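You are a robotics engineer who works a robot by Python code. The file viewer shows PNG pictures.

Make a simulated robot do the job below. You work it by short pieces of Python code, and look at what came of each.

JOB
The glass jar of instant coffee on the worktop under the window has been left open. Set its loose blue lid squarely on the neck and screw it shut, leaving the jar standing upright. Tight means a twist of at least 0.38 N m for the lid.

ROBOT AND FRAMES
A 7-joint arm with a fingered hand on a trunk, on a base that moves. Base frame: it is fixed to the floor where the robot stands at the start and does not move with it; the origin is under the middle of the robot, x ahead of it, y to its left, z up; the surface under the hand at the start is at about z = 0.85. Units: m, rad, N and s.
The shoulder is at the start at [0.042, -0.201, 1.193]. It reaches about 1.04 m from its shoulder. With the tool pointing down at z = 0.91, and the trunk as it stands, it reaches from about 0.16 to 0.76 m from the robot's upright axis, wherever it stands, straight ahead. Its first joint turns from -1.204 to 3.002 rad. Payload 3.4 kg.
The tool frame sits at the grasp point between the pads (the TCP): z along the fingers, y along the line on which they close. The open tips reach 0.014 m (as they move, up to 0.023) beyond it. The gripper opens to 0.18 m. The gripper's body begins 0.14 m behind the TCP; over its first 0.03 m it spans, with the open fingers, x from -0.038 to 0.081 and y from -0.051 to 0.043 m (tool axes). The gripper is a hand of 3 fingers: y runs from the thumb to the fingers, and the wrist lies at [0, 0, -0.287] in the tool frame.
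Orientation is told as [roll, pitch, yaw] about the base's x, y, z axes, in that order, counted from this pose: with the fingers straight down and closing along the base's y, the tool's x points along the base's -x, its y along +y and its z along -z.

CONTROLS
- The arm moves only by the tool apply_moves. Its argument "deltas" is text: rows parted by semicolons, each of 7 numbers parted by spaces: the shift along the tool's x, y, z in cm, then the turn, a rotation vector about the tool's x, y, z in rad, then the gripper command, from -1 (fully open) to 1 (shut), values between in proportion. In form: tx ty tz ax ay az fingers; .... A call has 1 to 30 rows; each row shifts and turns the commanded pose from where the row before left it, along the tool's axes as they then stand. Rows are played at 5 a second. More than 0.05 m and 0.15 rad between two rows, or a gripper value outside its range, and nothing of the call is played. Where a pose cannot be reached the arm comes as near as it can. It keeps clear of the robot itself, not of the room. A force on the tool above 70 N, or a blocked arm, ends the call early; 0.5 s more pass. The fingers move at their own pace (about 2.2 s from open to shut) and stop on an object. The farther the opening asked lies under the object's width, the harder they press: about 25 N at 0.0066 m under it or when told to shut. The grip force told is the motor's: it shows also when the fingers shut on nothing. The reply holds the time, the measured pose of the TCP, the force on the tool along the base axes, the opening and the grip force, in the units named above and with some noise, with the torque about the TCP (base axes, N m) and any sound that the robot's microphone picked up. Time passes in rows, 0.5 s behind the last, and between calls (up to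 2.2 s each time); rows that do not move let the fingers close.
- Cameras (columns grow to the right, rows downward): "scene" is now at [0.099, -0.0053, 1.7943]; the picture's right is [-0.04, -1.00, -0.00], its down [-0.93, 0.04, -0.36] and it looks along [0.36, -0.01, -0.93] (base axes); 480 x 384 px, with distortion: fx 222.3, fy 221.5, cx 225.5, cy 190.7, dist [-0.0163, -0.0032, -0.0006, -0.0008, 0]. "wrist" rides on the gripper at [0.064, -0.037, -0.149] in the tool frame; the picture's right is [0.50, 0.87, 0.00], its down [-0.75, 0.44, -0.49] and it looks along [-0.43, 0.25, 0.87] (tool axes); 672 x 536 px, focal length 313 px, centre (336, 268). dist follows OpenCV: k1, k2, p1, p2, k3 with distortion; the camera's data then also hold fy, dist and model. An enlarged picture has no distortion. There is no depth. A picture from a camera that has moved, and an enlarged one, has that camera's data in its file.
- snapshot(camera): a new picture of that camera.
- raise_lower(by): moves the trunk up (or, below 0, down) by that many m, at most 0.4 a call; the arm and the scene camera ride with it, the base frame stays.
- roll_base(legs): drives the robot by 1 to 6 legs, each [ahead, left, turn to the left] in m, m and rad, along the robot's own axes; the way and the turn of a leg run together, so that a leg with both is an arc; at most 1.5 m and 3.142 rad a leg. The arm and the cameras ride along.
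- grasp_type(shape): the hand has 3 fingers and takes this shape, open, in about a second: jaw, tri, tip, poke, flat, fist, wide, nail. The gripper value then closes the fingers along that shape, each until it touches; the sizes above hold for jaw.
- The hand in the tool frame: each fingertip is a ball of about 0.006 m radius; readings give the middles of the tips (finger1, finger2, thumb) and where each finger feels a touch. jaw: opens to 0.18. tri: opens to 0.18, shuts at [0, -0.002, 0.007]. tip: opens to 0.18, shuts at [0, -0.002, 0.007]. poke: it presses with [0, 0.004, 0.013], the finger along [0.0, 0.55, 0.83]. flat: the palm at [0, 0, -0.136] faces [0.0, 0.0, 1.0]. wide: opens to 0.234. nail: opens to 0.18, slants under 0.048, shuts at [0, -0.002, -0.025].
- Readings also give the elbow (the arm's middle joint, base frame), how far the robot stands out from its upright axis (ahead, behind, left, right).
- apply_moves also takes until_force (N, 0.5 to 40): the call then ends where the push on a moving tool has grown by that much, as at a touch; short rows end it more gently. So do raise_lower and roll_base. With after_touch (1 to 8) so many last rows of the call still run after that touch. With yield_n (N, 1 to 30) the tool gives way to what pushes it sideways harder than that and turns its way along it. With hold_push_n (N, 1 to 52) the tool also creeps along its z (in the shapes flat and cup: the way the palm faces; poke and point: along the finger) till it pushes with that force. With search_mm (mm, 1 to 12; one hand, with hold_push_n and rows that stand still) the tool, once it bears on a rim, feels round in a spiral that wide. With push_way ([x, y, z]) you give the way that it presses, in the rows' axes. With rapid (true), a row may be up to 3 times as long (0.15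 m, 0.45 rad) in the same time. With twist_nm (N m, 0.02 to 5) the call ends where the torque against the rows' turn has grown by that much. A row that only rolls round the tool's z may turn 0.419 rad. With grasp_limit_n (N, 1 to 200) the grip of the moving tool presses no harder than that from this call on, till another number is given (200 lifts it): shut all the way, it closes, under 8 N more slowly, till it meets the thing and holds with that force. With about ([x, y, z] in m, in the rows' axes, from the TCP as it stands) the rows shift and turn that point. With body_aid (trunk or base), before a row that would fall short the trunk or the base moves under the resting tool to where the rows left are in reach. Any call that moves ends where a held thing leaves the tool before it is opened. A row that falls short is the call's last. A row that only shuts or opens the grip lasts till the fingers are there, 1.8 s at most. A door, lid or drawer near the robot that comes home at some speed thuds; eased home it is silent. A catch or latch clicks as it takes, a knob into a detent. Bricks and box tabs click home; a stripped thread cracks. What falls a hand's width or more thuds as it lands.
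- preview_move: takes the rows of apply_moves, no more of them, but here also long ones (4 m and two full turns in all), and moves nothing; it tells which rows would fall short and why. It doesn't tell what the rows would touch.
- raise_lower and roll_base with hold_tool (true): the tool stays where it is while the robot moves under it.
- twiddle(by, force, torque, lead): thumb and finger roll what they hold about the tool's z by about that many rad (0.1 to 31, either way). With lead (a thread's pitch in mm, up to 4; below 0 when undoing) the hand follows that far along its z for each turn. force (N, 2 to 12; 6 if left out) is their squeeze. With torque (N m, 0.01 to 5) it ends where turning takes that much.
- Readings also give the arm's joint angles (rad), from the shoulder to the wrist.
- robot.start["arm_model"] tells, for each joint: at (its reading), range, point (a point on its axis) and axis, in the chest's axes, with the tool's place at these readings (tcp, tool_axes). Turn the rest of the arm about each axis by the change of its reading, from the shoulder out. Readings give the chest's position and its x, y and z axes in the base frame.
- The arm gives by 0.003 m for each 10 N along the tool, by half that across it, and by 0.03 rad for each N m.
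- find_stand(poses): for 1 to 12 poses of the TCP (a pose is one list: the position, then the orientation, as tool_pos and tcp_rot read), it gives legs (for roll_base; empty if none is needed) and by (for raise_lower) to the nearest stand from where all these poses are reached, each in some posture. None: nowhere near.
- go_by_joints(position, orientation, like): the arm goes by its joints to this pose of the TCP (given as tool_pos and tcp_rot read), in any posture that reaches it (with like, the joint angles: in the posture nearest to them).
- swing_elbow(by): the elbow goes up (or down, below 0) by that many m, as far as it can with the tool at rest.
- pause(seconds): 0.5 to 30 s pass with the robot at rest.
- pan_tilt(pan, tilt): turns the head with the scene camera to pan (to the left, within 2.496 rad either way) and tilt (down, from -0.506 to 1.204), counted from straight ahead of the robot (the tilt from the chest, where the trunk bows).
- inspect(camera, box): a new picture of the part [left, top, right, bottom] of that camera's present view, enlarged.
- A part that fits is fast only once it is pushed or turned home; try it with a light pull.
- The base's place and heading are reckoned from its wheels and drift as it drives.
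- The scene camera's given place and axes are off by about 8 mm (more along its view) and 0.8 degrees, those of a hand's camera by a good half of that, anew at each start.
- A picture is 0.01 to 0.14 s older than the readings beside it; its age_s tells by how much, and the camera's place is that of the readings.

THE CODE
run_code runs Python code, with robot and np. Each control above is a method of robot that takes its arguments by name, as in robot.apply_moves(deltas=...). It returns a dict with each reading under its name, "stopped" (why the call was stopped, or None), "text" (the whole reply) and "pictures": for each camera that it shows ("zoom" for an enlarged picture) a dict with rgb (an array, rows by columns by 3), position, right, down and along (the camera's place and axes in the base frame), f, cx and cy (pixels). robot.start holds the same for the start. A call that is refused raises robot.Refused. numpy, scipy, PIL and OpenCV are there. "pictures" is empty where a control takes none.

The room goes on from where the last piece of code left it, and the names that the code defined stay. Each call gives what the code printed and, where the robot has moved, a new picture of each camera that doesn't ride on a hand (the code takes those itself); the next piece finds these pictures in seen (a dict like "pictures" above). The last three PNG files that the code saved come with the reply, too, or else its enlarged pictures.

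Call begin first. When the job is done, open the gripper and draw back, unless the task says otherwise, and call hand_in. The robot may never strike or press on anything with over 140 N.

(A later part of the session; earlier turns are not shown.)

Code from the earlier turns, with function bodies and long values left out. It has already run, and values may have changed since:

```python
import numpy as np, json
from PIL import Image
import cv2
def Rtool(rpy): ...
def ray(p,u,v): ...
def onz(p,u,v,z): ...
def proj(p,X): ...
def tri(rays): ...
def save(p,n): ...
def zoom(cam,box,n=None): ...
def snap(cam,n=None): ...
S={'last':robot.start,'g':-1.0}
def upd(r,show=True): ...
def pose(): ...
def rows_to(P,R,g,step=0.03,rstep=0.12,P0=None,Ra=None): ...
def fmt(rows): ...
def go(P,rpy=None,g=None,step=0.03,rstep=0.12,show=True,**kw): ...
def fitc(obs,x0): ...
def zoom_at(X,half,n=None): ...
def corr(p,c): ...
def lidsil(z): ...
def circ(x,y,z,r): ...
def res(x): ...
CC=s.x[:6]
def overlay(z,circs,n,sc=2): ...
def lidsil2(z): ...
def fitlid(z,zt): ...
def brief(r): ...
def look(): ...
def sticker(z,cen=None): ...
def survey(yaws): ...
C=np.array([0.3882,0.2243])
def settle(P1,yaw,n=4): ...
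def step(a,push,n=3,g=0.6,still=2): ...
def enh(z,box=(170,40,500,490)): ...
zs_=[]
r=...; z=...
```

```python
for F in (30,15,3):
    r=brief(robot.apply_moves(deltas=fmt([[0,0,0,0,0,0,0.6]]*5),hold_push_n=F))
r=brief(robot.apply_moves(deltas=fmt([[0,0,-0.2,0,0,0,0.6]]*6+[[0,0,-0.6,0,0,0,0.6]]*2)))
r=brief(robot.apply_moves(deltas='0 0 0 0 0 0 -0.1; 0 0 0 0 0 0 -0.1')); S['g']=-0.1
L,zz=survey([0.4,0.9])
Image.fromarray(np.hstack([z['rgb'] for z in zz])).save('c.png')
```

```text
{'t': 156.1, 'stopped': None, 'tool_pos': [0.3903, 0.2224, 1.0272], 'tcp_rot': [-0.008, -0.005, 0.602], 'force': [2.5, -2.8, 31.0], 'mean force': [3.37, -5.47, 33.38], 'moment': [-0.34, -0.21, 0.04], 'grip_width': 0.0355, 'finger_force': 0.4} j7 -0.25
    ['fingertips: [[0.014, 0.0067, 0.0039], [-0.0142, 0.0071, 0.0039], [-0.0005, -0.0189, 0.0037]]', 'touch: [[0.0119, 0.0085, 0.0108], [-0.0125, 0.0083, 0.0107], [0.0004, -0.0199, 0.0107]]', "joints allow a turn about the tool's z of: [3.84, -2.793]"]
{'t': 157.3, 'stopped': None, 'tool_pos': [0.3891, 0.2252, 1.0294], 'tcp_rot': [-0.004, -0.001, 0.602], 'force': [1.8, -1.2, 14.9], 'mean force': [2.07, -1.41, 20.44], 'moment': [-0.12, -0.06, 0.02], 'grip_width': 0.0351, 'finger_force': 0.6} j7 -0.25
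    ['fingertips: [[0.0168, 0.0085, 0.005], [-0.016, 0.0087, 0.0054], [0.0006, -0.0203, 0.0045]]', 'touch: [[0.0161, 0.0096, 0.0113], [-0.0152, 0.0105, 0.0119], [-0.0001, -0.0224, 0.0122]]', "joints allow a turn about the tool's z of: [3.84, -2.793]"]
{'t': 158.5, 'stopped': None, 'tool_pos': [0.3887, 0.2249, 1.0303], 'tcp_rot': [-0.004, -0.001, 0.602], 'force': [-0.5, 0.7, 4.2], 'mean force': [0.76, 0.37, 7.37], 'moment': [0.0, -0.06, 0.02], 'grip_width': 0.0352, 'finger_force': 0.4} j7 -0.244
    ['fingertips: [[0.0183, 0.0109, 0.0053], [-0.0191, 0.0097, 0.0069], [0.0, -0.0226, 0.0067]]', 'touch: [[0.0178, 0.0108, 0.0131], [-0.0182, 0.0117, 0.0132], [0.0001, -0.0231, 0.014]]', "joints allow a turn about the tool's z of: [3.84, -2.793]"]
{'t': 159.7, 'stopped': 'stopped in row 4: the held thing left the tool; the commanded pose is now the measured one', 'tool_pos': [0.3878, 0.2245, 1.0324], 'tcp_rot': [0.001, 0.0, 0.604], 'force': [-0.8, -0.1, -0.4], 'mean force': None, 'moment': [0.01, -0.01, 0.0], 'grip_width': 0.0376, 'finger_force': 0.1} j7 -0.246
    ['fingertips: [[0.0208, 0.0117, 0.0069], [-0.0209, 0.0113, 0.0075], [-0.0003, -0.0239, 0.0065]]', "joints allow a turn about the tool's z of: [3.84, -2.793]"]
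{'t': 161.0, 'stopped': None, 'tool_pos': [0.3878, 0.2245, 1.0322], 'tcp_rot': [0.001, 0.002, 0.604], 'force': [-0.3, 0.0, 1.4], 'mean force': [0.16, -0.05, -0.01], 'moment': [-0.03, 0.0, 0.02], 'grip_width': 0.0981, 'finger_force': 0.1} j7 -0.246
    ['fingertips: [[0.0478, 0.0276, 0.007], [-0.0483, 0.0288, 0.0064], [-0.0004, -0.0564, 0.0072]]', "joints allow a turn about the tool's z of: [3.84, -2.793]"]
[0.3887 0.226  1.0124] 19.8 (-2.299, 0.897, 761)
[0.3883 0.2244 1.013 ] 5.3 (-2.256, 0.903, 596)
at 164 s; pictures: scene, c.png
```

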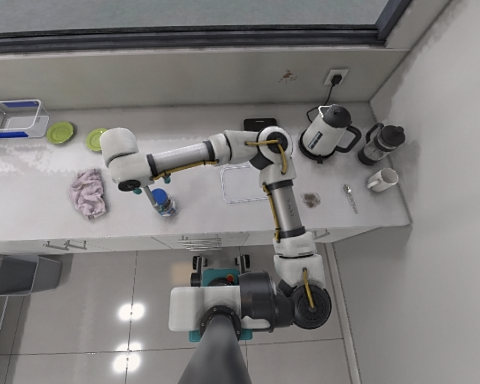

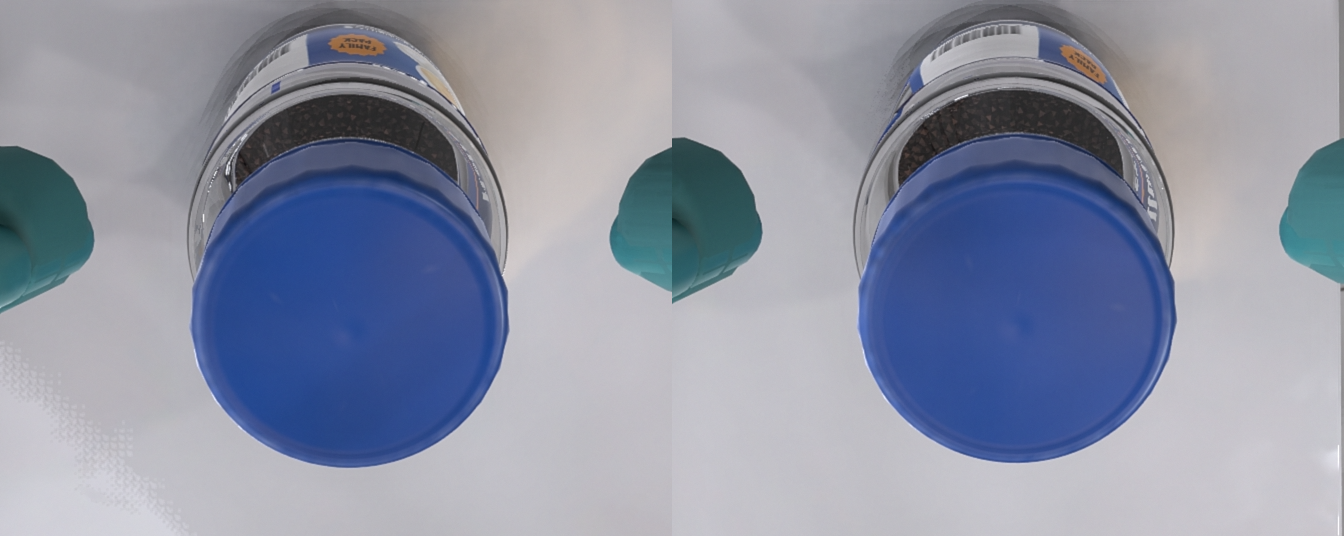

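```python
r=go([*C,1.09],[0,0,0.9],step=0.015)
w=snap('wrist'); print(S['last']['fingertips'])
Image.fromarray(w['rgb']).resize((1344,1072),Image.LANCZOS).save('w.png')
wg=w; Pg,Rg=pose()
zs=zoom('scene',[95,115,205,203],'zs.png')
```

```text
{'t': 165.5, 'stopped': None, 'tool_pos': [0.3883, 0.225, 1.0903], 'tcp_rot': [0.002, 0.0, 0.905], 'force': [-0.2, -0.4, 0.3], 'moment': [0.0, -0.01, -0.03], 'grip_width': 0.0981, 'finger_force': 0.0, 'joint angles': [1.923, -0.093, -1.309, 1.737, 1.892, -1.747, -0.581]}
[[0.0478, 0.0276, 0.007], [-0.0483, 0.0288, 0.0064], [-0.0004, -0.0564, 0.0072]]
at 166 s; pictures: scene, w.png, zs.png
```

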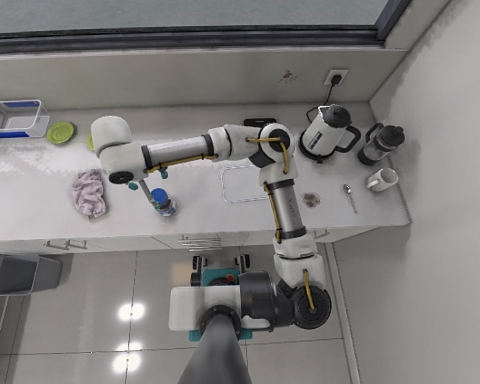

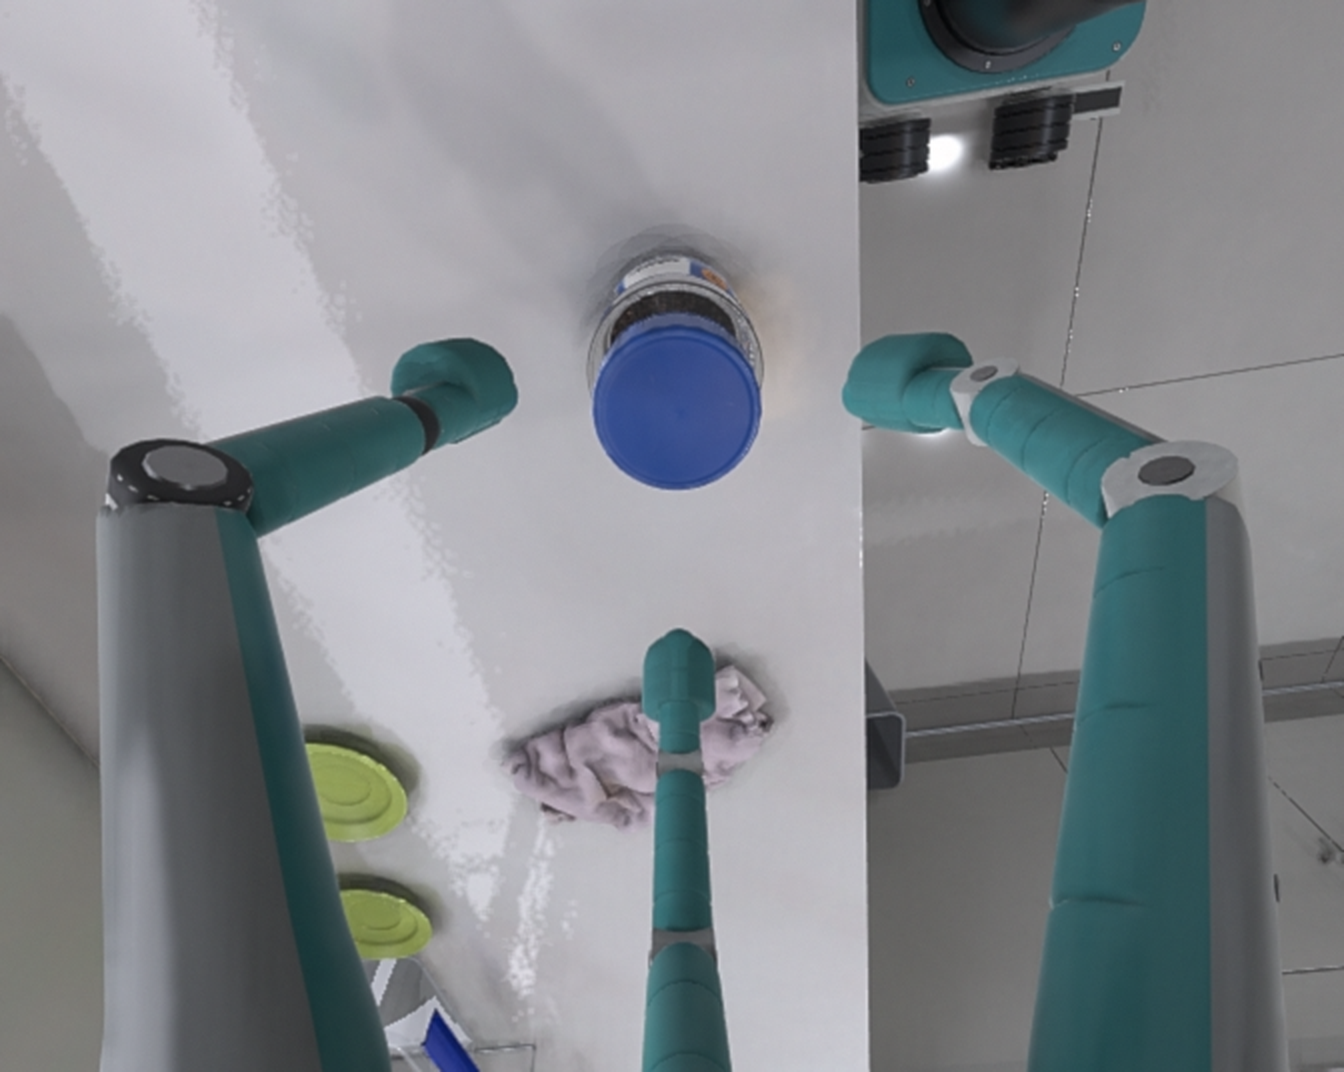

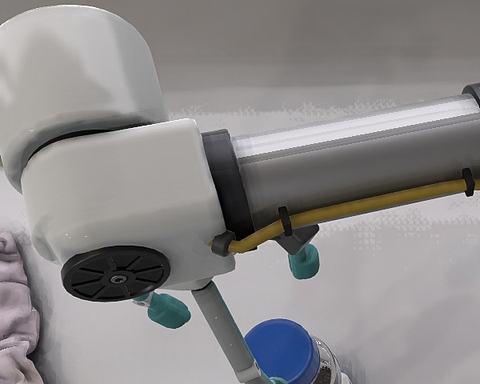

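```python
q=corr(wg,CC)
def thumbpt(u,v,x=0):
    o,d=ray(q,u/2,v/2); o=Rg.T@(o-Pg); d=Rg.T@d
    X=o+d*(x-o[0])/d[0]; return X.round(4)
for n,(u,v,x) in dict(tipinner=(517,388,0),padouter=(392,385,0),distjoint=(415,420,0),knuckle=(186,465,0.008),prox_in1=(256,530,0),prox_in2=(300,760,0),prox_in3=(388,1070,0),prox_out1=(98,520,0),prox_out3=(103,1070,0),mid_in1=(258,537,0),mid_in2=(420,458,0)).items():
    print(n,thumbpt(u,v,x))
```

```text
tipinner [ 0.     -0.0518  0.0221]
padouter [ 0.     -0.0734 -0.0125]
distjoint [ 0.     -0.0644 -0.0228]
knuckle [ 0.008  -0.0763 -0.0769]
prox_in1 [ 0.     -0.0682 -0.0736]
prox_in2 [ 0.     -0.047  -0.1035]
prox_in3 [ 0.     -0.0287 -0.1261]
prox_out1 [ 0.     -0.0812 -0.0828]
prox_out3 [ 0.     -0.047  -0.1293]
mid_in1 [ 0.     -0.0673 -0.0747]
mid_in2 [ 0.     -0.0585 -0.0363]
at 166 s; pictures: none, as the robot has not moved
```

```python
C=np.array([0.3884,0.2247])
r=brief(robot.apply_moves(deltas='0 0 0 0 0 0 -0.2; 0 0 0 0 0 0 -0.2')); S['g']=-0.2
r=go([*C,1.02],[0,0,0.9],step=0.015)
settle([*C,1.02],0.9)
r=go([*C,0.93],[0,0,0.9],step=0.005,until_force=3)
if not r['stopped']: settle([*C,0.93],0.9)
w=snap('wrist','w.png')
zs=zoom('scene',[115,150,215,230],'zs.png')
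```

```text
{'t': 166.3, 'stopped': None, 'tool_pos': [0.3887, 0.2249, 1.0901], 'tcp_rot': [0.002, 0.002, 0.905], 'force': [-0.1, 0.1, 0.2], 'mean force': [-0.18, -0.14, -0.17], 'moment': [0.0, -0.03, 0.05], 'grip_width': 0.1062, 'finger_force': 0.0} j7 -0.581
    ['fingertips: [[0.0526, 0.0289, 0.0066], [-0.0517, 0.0294, 0.0068], [0.0004, -0.0601, 0.0071]]', "joints allow a turn about the tool's z of: [4.189, -2.443]"]
{'t': 167.8, 'stopped': None, 'tool_pos': [0.3897, 0.2237, 1.0191], 'tcp_rot': [0.0, -0.002, 0.904], 'force': [-0.3, -0.7, 0.1], 'moment': [-0.02, -0.02, -0.04], 'grip_width': 0.1062, 'finger_force': 0.1, 'joint angles': [1.826, -0.077, -1.408, 1.826, 1.78, -1.669, -0.548]}
settled [0.3881, 0.2248, 1.0209] [-0.002, 0.004, 0.903]
{'t': 174.0, 'stopped': None, 'tool_pos': [0.3889, 0.2271, 0.927], 'tcp_rot': [0.006, -0.004, 0.893], 'force': [0.5, 0.5, -0.1], 'moment': [0.05, 0.0, 0.01], 'grip_width': 0.1062, 'finger_force': 0.1, 'joint angles': [1.717, -0.073, -1.555, 1.869, 1.639, -1.555, -0.522]}
settled [0.3899, 0.2254, 0.93] [0.005, 0.003, 0.893]
at 176 s; pictures: scene, w.png, zs.png
```

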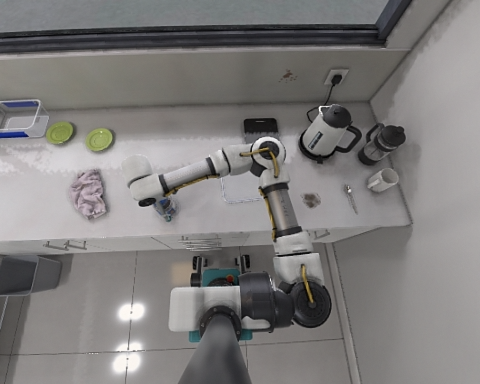

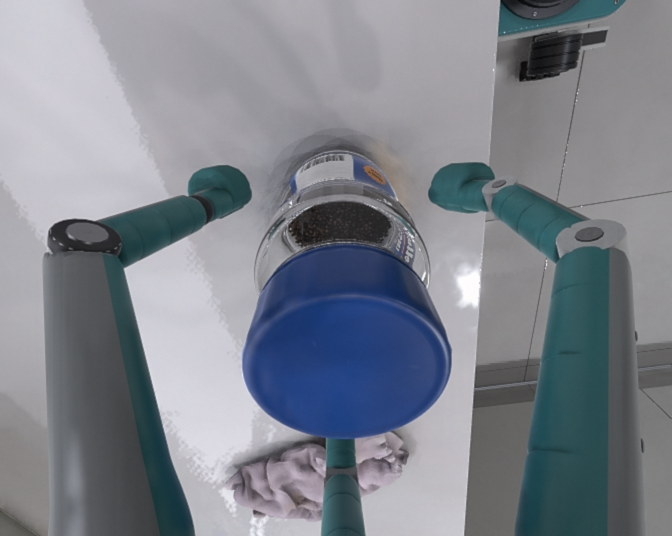

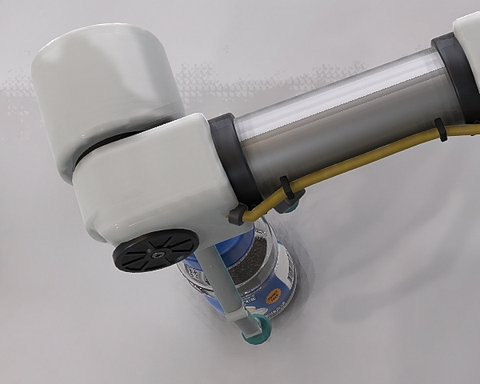

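```python
r=go([C[0],C[1],0.874],[0,0,0.895],step=0.002,until_force=2.5)
r=brief(robot.pause(seconds=0.6))
w=snap('wrist','w.png')
zs=zoom('scene',[115,150,215,230],'zs.png')
```

```text
{'t': 181.6, 'stopped': "stopped in row 25: the force on the tool changed by as much as was asked; the commanded pose now lies on the row's line, as far along as the tool got", 'tool_pos': [0.3888, 0.2241, 0.8889], 'tcp_rot': [-0.003, -0.001, 0.893], 'force': [0.5, 0.6, 1.6], 'moment': [-0.03, 0.05, -0.01], 'grip_width': 0.11, 'finger_force': 0.0, 'joint angles': [1.67, -0.075, -1.627, 1.874, 1.574, -1.511, -0.517]}
{'t': 182.2, 'stopped': None, 'tool_pos': [0.3889, 0.2242, 0.8889], 'tcp_rot': [-0.003, -0.001, 0.893], 'force': [0.3, -0.4, 0.7], 'mean force': [-0.26, 0.51, 1.2], 'moment': [-0.02, 0.04, 0.01], 'grip_width': 0.1079, 'finger_force': 0.2} j7 -0.515
    ['fingertips: [[0.0529, 0.0294, 0.0073], [-0.0512, 0.0299, 0.0067], [-0.0005, -0.0608, 0.0075]]', 'touch: [[0.0273, 0.0167, -0.1276], [-0.0284, 0.0173, -0.1283], [0.0, -0.0336, -0.1281]]']
at 182 s; pictures: scene, w.png, zs.png
```

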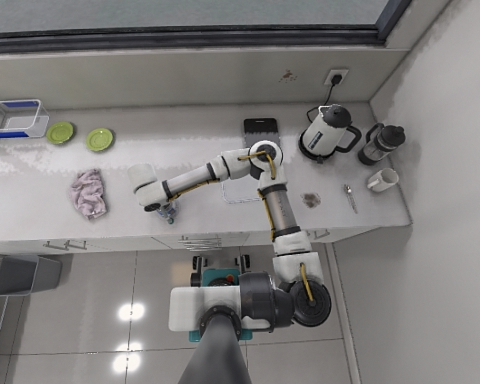

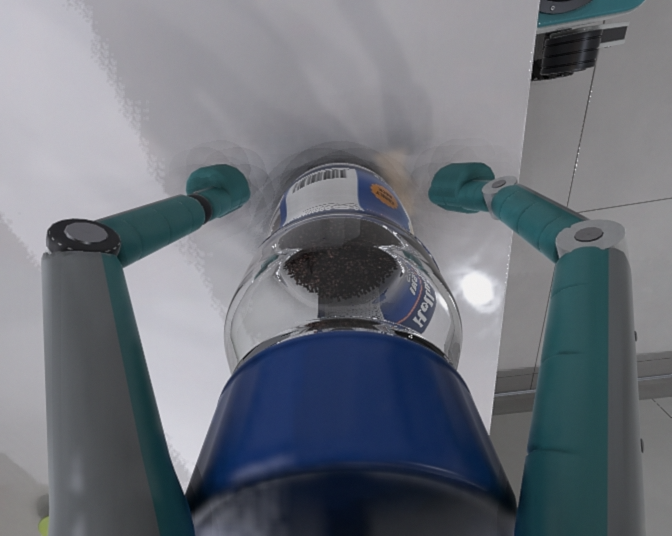

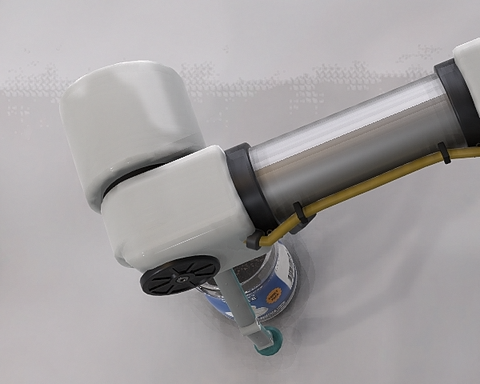

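```python
G=-0.2
for F in (10,22,35,46):
    r=brief(robot.apply_moves(deltas=fmt([[0,0,0,0,0,0,G]]*7),hold_push_n=F))
    if r['stopped'] or r['tool_pos'][2]<0.876 or np.hypot(*r['force'][:2])>7: break
z=zoom('wrist',[200,130,480,353],'z.png'); print(sticker(z,C))
w=snap('wrist','w.png')
```

```text
{'t': 183.8, 'stopped': None, 'tool_pos': [0.388, 0.2255, 0.8872], 'tcp_rot': [-0.003, -0.003, 0.893], 'force': [0.3, 0.3, 10.6], 'mean force': [0.03, 0.78, 7.33], 'moment': [-0.08, -0.02, -0.03], 'grip_width': 0.1095, 'finger_force': 0.1} j7 -0.517
    ['fingertips: [[0.0537, 0.03, 0.0083], [-0.0511, 0.0302, 0.0086], [-0.0005, -0.0608, 0.0075]]', 'touch: [[0.0285, 0.0156, -0.1304], [-0.0285, 0.0177, -0.13], [0.0004, -0.0329, -0.1304]]', "joints allow a turn about the tool's z of: [3.491, -2.443]"]
{'t': 185.3, 'stopped': None, 'tool_pos': [0.3899, 0.2263, 0.8852], 'tcp_rot': [0.0, -0.009, 0.892], 'force': [1.5, -0.5, 22.8], 'mean force': [0.24, 0.45, 18.77], 'moment': [0.03, 0.14, -0.01], 'grip_width': 0.1088, 'finger_force': 0.0} j7 -0.518
    ['fingertips: [[0.0531, 0.0308, 0.0082], [-0.0528, 0.0314, 0.0082], [0.0003, -0.0596, 0.0068]]', 'touch: [[0.0275, 0.0156, -0.1305], [-0.0281, 0.0163, -0.1302], [0.0009, -0.0327, -0.1311]]', "joints allow a turn about the tool's z of: [3.491, -2.443]"]
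{'t': 187.4, 'stopped': None, 'tool_pos': [0.3892, 0.2264, 0.8848], 'tcp_rot': [0.003, -0.013, 0.892], 'force': [0.5, 0.0, 34.2], 'mean force': [0.22, -0.33, 32.57], 'moment': [-0.01, 0.14, 0.0], 'grip_width': 0.1047, 'finger_force': 0.6} j7 -0.52
    ['fingertips: [[0.0501, 0.0288, 0.0067], [-0.051, 0.029, 0.0075], [0.0003, -0.0596, 0.0068]]', 'touch: [[0.0278, 0.0158, -0.1314], [-0.0282, 0.017, -0.1314], [0.0, -0.0327, -0.1318]]', "joints allow a turn about the tool's z of: [3.491, -2.443]"]
{'t': 189.1, 'stopped': None, 'tool_pos': [0.3899, 0.2269, 0.8836], 'tcp_rot': [0.004, -0.016, 0.892], 'force': [0.5, -2.1, 45.2], 'mean force': [0.72, -1.35, 43.82], 'moment': [0.03, 0.15, -0.01], 'grip_width': 0.1066, 'finger_force': 0.7} j7 -0.524
    ['fingertips: [[0.0514, 0.0297, 0.0069], [-0.0517, 0.0294, 0.0072], [-0.0004, -0.0617, 0.0075]]', 'touch: [[0.0286, 0.0161, -0.1333], [-0.0278, 0.0169, -0.1321], [0.0002, -0.0335, -0.1329]]', "joints allow a turn about the tool's z of: [3.491, -2.443]"]
(-2.264, 0.895, 1551)
at 189 s; pictures: scene, z.png, w.png
```

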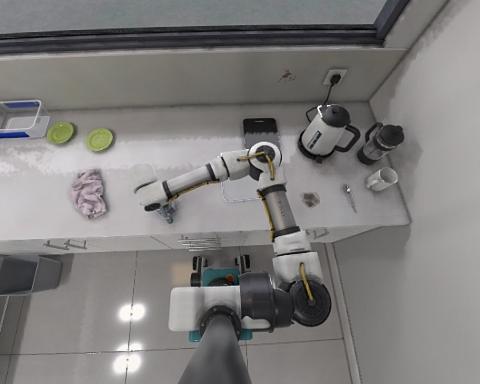

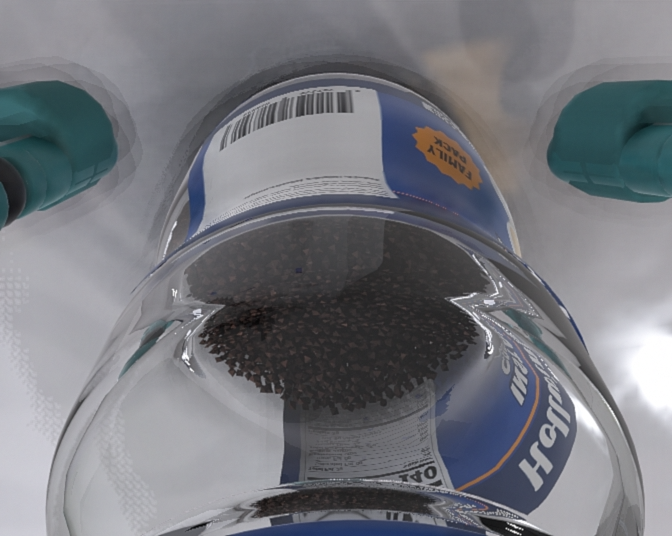

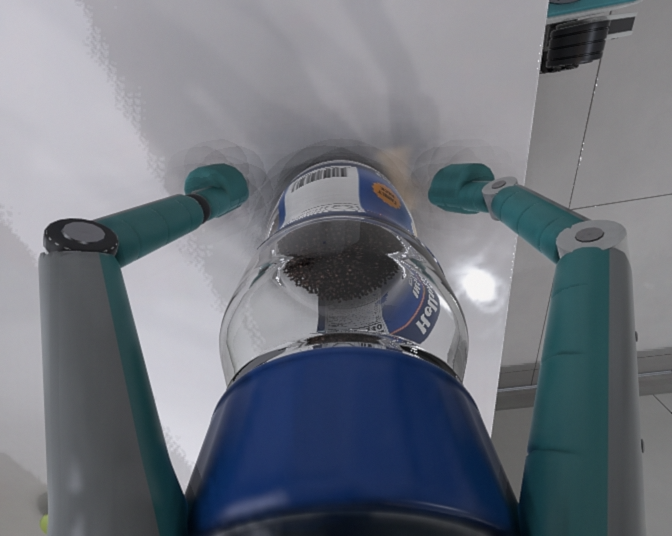

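```python
def step(a,push,n=3,g=-0.2,still=1):
    r=robot.apply_moves(deltas=fmt([[0,0,0,0,0,a/n,g]]*n+[[0,0,0,0,0,0,g]]*still),hold_push_n=push); S['last']=r
    z=zoom('wrist',[200,130,480,353])
    print('rot',r['tcp_rot'],'pos',r['tool_pos'],'F',r.get('mean force') or r['force'],'M',r['moment'],'st',sticker(z,C),r['stopped'],[l for l in r['text'].split('\n') if 'sound' in l or 'hear' in l or l.startswith('touch')])
    return r,z
zs2=[]
for i in range(6):
    r,z=step(0.04,50); zs2.append(z)
    if r['moment'][2]>0.58 or r['stopped'] or r['tool_pos'][2]<0.876 or np.hypot(*r['force'][:2])>8: break
print(r['text'])
w=snap('wrist','w.png')
zs=zoom('scene',[115,150,215,230],'zs.png')
```

```text
rot [0.008, -0.018, 0.865] pos [0.3899, 0.227, 0.8835] F [1.1, -1.4, 49.8] M [-0.07, 0.16, 0.28] st (-2.294, 0.893, 1810) None ['touch: [[0.0279, 0.016, -0.1335], [-0.0279, 0.0165, -0.1316], [0.0002, -0.0316, -0.134]]']
rot [0.008, -0.016, 0.829] pos [0.3899, 0.2272, 0.8835] F [0.7, -3.0, 50.0] M [0.1, 0.25, 0.46] st (-2.275, 0.898, 1928) None ['touch: [[0.0288, 0.0163, -0.1332], [-0.028, 0.0175, -0.1316], [-0.0001, -0.0317, -0.1327]]']
rot [0.007, -0.015, 0.796] pos [0.3896, 0.2269, 0.8834] F [1.3, -3.9, 49.3] M [0.13, 0.1, 0.53] st (-2.268, 0.899, 2083) None ['touch: [[0.0277, 0.0161, -0.1334], [-0.0283, 0.0164, -0.1328], [0.0005, -0.0316, -0.1334]]']
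rot [0.007, -0.018, 0.752] pos [0.3901, 0.227, 0.8834] F [1.1, -2.6, 52.1] M [0.04, 0.29, 0.55] st (-2.329, 0.893, 2197) None ['touch: [[0.0282, 0.0155, -0.1329], [-0.0281, 0.0178, -0.1322], [0.0002, -0.0331, -0.1332]]']
rot [0.008, -0.016, 0.718] pos [0.3899, 0.2269, 0.8834] F [0.9, -3.7, 50.2] M [0.12, 0.21, 0.61] st (-2.319, 0.897, 2215) None ['touch: [[0.0276, 0.0161, -0.133], [-0.0283, 0.0161, -0.1322], [0.0008, -0.0318, -0.1326]]']
t: 194.3
tool_pos: [0.3899, 0.2269, 0.8834]
tcp_rot: [0.008, -0.016, 0.718]
force: [0.9, -3.7, 50.2]
moment: [0.12, 0.21, 0.61]
grip_width: 0.107
finger_force: 0.3
shape: tri
fingertips: [[0.0514, 0.0297, 0.0069], [-0.0517, 0.0294, 0.0072], [0.0004, -0.0619, 0.0066]]
touch: [[0.0276, 0.0161, -0.133], [-0.0283, 0.0161, -0.1322], [0.0008, -0.0318, -0.1326]]
joint angles: [1.648, -0.079, -1.63, 1.859, 1.546, -1.504, -0.349]
elbow: [0.4226, -0.1392, 1.1875]
joints allow a turn about the tool's z of: [3.316, -2.618]
trunk travel left (down, up): [-0.298, 0.244]
robot x, y, heading: [-0.0017, 0.0009, 0.002]
stands out: [0.489, 0.255, 0.311, 0.27]
chest position: [0.022, -0.0059, 1.1926]
chest axes: [[0.9974, 0.0003, -0.0727], [0.0, 1.0, 0.0047], [0.0727, -0.0047, 0.9973]]
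head pan, tilt: [-0.04, 1.201]
at 194 s; pictures: scene, w.png, zs.png
```

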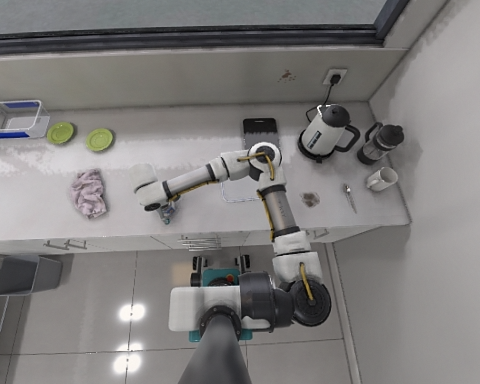

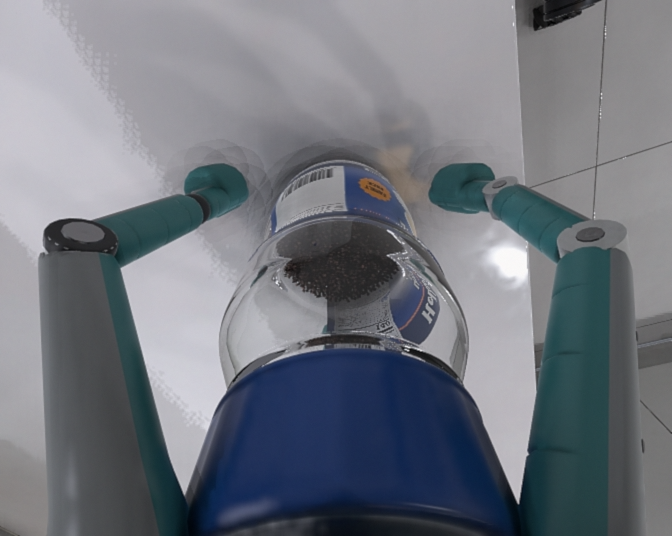

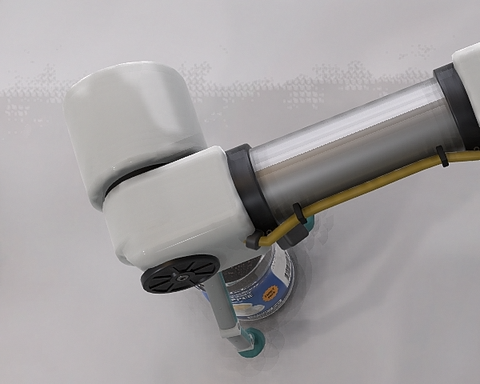

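```python
Ms=[]
for i in range(4):
    r=robot.pause(seconds=0.5); S['last']=r; Ms.append(r['moment']); 
print(np.array(Ms), np.mean(Ms,0), r['mean force'])
print([l for l in r['text'].split('\n') if 'sound' in l or 'hear' in l])
# unwind only the elastic twist of the arm (0.03 rad per N m)
r=brief(robot.apply_moves(deltas=fmt([[0,0,0,0,0,-0.006,G]]*3),hold_push_n=48))
for F in (32,18,6,1.5):
    r=brief(robot.apply_moves(deltas=fmt([[0,0,0,0,0,0,G]]*5),hold_push_n=F))
w=snap('wrist','w.png')
```

```text
[[0.05 0.21 0.56]
 [0.09 0.17 0.55]
 [0.08 0.19 0.52]
 [0.09 0.2  0.54]] [0.0775 0.1925 0.5425] [0.8, -2.54, 49.39]
[]
{'t': 197.3, 'stopped': None, 'tool_pos': [0.3903, 0.2269, 0.8834], 'tcp_rot': [0.005, -0.017, 0.726], 'force': [1.1, -2.4, 47.7], 'mean force': None, 'moment': [0.05, 0.21, 0.29], 'grip_width': 0.107, 'finger_force': 1.0} j7 -0.354
    ['fingertips: [[0.0514, 0.0297, 0.0069], [-0.0517, 0.0294, 0.0072], [0.0004, -0.0619, 0.0066]]', 'touch: [[0.0276, 0.0156, -0.1327], [-0.0273, 0.0167, -0.132], [-0.0001, -0.0328, -0.1329]]', "joints allow a turn about the tool's z of: [3.316, -2.618]"]
{'t': 198.5, 'stopped': None, 'tool_pos': [0.3872, 0.2263, 0.885], 'tcp_rot': [0.005, -0.01, 0.721], 'force': [0.0, 1.0, 32.1], 'mean force': [0.54, -1.17, 36.45], 'moment': [-0.08, -0.01, 0.25], 'grip_width': 0.107, 'finger_force': 0.7} j7 -0.349
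    ['fingertips: [[0.0514, 0.0297, 0.0069], [-0.0517, 0.0294, 0.0072], [0.0004, -0.0619, 0.0066]]', 'touch: [[0.0273, 0.0161, -0.1323], [-0.0282, 0.0173, -0.1324], [0.0, -0.033, -0.1314]]', "joints allow a turn about the tool's z of: [3.316, -2.618]"]
{'t': 200.2, 'stopped': None, 'tool_pos': [0.3886, 0.2253, 0.8853], 'tcp_rot': [0.004, -0.006, 0.72], 'force': [0.1, 0.2, 16.5], 'mean force': [0.51, 0.1, 21.02], 'moment': [-0.03, 0.06, 0.2], 'grip_width': 0.1094, 'finger_force': 3.8} j7 -0.344
    ['fingertips: [[0.0538, 0.0308, 0.0077], [-0.0536, 0.0297, 0.0071], [-0.0006, -0.0616, 0.0068]]', 'touch: [[0.0286, 0.0166, -0.1319], [-0.0282, 0.0166, -0.1307], [-0.0003, -0.0332, -0.1322]]', "joints allow a turn about the tool's z of: [3.316, -2.618]"]
{'t': 201.5, 'stopped': None, 'tool_pos': [0.3885, 0.225, 0.8865], 'tcp_rot': [0.001, -0.003, 0.717], 'force': [0.7, 0.0, 6.3], 'mean force': [0.45, 0.77, 9.62], 'moment': [-0.13, 0.08, 0.08], 'grip_width': 0.1078, 'finger_force': 0.6} j7 -0.339
    ['fingertips: [[0.0523, 0.0306, 0.0064], [-0.0518, 0.0299, 0.0065], [-0.0006, -0.0616, 0.0068]]', 'touch: [[0.0284, 0.0158, -0.1311], [-0.0286, 0.0174, -0.1301], [0.0008, -0.0319, -0.1307]]', "joints allow a turn about the tool's z of: [3.316, -2.618]"]
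{'t': 202.9, 'stopped': None, 'tool_pos': [0.3875, 0.2253, 0.8869], 'tcp_rot': [0.002, -0.001, 0.714], 'force': [1.3, 1.2, 1.7], 'mean force': [0.35, 0.79, 3.39], 'moment': [-0.11, 0.02, 0.02], 'grip_width': 0.1067, 'finger_force': 0.8} j7 -0.337
    ['fingertips: [[0.0504, 0.0304, 0.0072], [-0.0518, 0.0299, 0.0065], [-0.0006, -0.0616, 0.0068]]', 'touch: [[0.0276, 0.0158, -0.1305], [-0.0286, 0.0169, -0.13], [0.0009, -0.0325, -0.1301]]', "joints allow a turn about the tool's z of: [3.316, -2.618]"]
at 203 s; pictures: scene, w.png
```

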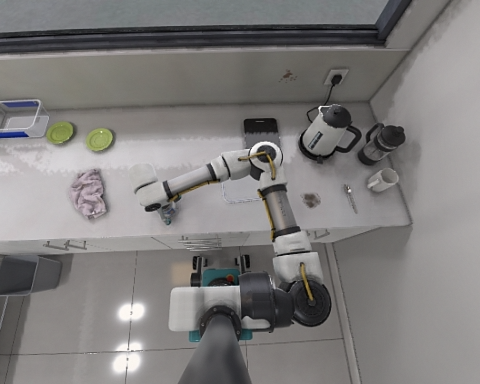

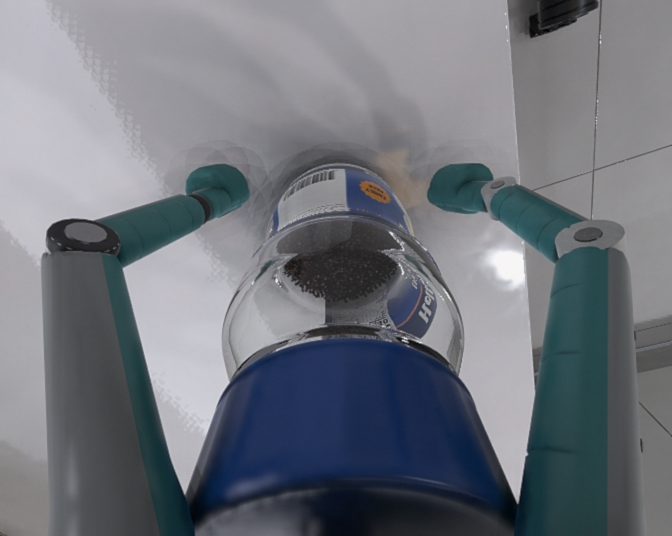

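```python
r=brief(robot.apply_moves(deltas=fmt([[0,0,-0.2,0,0,0,G]]*5)))
r=brief(robot.apply_moves(deltas=fmt([[0,0,0,0,0,0,-0.5]]*2))); S['g']=-0.5
r=go([*C,0.92],[0,0,0.715],step=0.005)
r=go([*C,1.05],[0,0,0.715],step=0.015)
L,zz=survey([0.4,0.9])
Image.fromarray(np.hstack([z['rgb'] for z in zz])).save('c.png')
```

```text
{'t': 204.2, 'stopped': 'stopped in row 5: the held thing left the tool; the commanded pose is now the measured one', 'tool_pos': [0.3886, 0.2246, 0.8926], 'tcp_rot': [0.002, -0.005, 0.714], 'force': [-0.1, -0.4, -0.4], 'mean force': None, 'moment': [-0.04, -0.02, 0.0], 'grip_width': 0.1072, 'finger_force': 0.0} j7 -0.335
    ['fingertips: [[0.0524, 0.0296, 0.0069], [-0.0528, 0.03, 0.0078], [-0.0003, -0.0599, 0.007]]', "joints allow a turn about the tool's z of: [3.316, -2.618]"]
{'t': 205.1, 'stopped': None, 'tool_pos': [0.3886, 0.2245, 0.8923], 'tcp_rot': [0.002, -0.003, 0.714], 'force': [-0.7, 0.4, 0.6], 'mean force': [0.09, -0.21, 0.03], 'moment': [-0.02, 0.01, 0.04], 'grip_width': 0.1338, 'finger_force': 0.0} j7 -0.335
    ['fingertips: [[0.063, 0.0366, 0.0066], [-0.0629, 0.0359, 0.0069], [-0.0003, -0.0747, 0.007]]', "joints allow a turn about the tool's z of: [3.316, -2.618]"]
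{'t': 206.7, 'stopped': None, 'tool_pos': [0.387, 0.2241, 0.919], 'tcp_rot': [0.002, -0.005, 0.714], 'force': [-0.2, 0.2, -0.7], 'moment': [-0.02, 0.03, -0.05], 'grip_width': 0.1338, 'finger_force': 0.0, 'joint angles': [1.695, -0.072, -1.562, 1.88, 1.614, -1.559, -0.335]}
{'t': 209.0, 'stopped': None, 'tool_pos': [0.3898, 0.2266, 1.0519], 'tcp_rot': [-0.001, 0.002, 0.714], 'force': [-0.4, -0.2, 0.1], 'moment': [0.03, 0.01, -0.02], 'grip_width': 0.1338, 'finger_force': 0.0, 'joint angles': [1.868, -0.094, -1.347, 1.777, 1.827, -1.723, -0.37]}
[0.3886 0.2247 1.013 ] 18.0 (-2.334, 0.899, 747)
[0.3881 0.2251 1.013 ] 4.4 (-2.296, 0.904, 584)
at 212 s; pictures: scene, c.png
```

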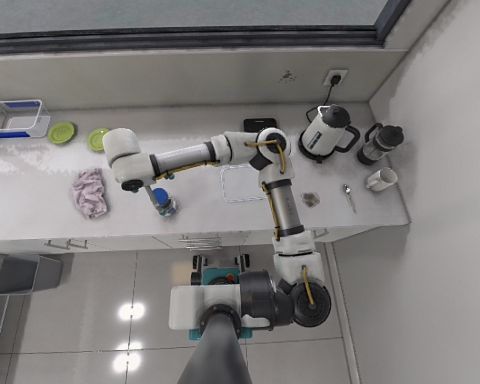

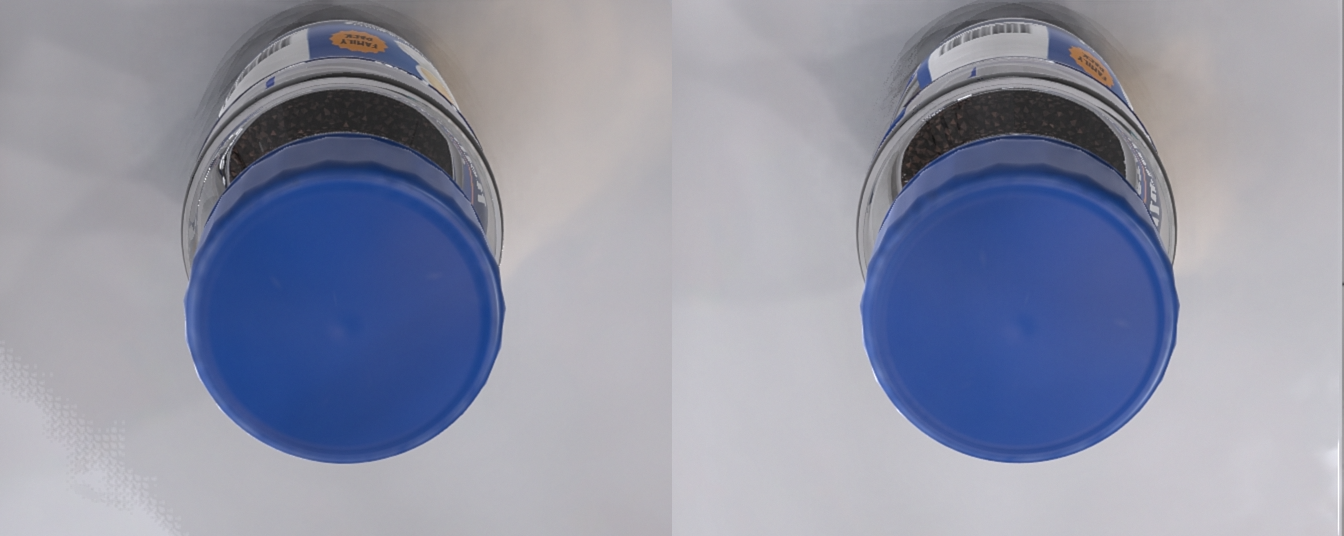

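```python
r=go([*C,1.13],[0,0,0.5],g=-1,step=0.02)
r=go([0.34,0.08,1.18],[0,0,0.0],g=-1,step=0.03)
r=upd(robot.pause(seconds=1.0))
w=snap('wrist','w.png')
z=zoom_at([*C,0.94],75,'z.png')
zs=zoom('scene',[125,165,205,229],'zs.png')
```

```text
{'t': 213.8, 'stopped': None, 'tool_pos': [0.3908, 0.2235, 1.1291], 'tcp_rot': [0.001, 0.001, 0.507], 'force': [0.4, 0.1, -0.6], 'moment': [0.0, 0.04, 0.05], 'grip_width': 0.18, 'finger_force': 0.2, 'joint angles': [2.028, -0.089, -1.311, 1.676, 1.983, -1.737, -0.227]}
{'t': 215.6, 'stopped': None, 'tool_pos': [0.3383, 0.0812, 1.1826], 'tcp_rot': [-0.003, -0.003, -0.009], 'force': [1.2, -0.4, 0.0], 'moment': [0.03, 0.02, 0.0], 'grip_width': 0.18, 'finger_force': 0.0, 'joint angles': [2.169, 0.267, -1.237, 2.032, 2.243, -1.724, 0.344]}
{'t': 216.6, 'stopped': None, 'tool_pos': [0.3384, 0.0814, 1.1827], 'tcp_rot': [-0.003, -0.003, -0.007], 'force': [0.3, 0.0, 0.0], 'moment': [0.0, 0.01, 0.03], 'grip_width': 0.18, 'finger_force': 0.0, 'joint angles': [2.169, 0.267, -1.237, 2.032, 2.244, -1.726, 0.342]}
at 217 s; pictures: scene, w.png, z.png, zs.png
```

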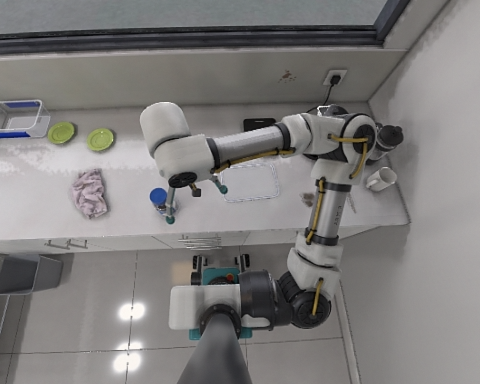

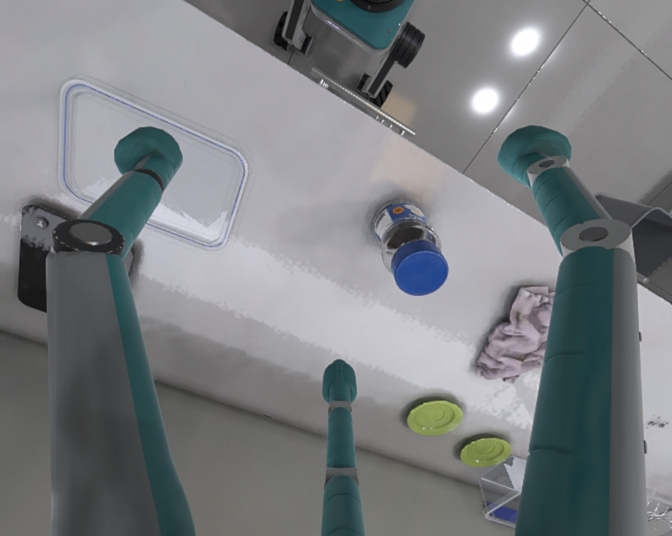

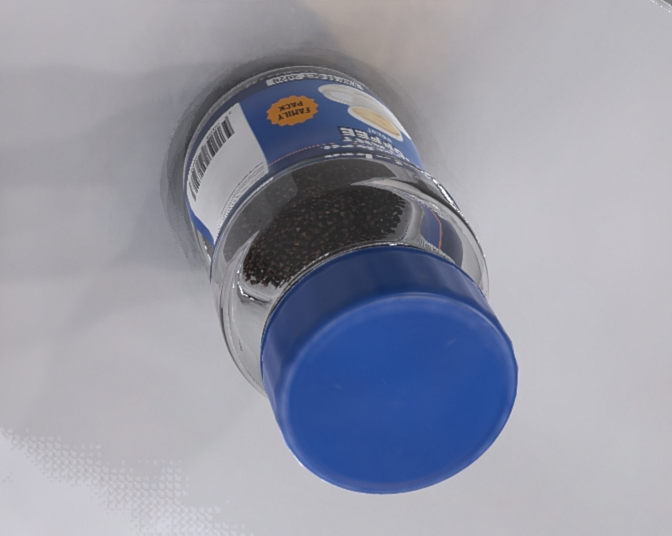

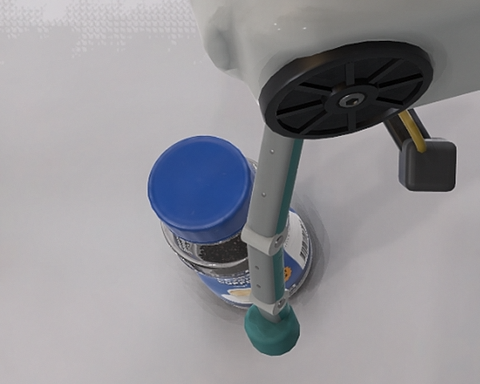

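Request:
hand_in()

```text
Handed in.
```

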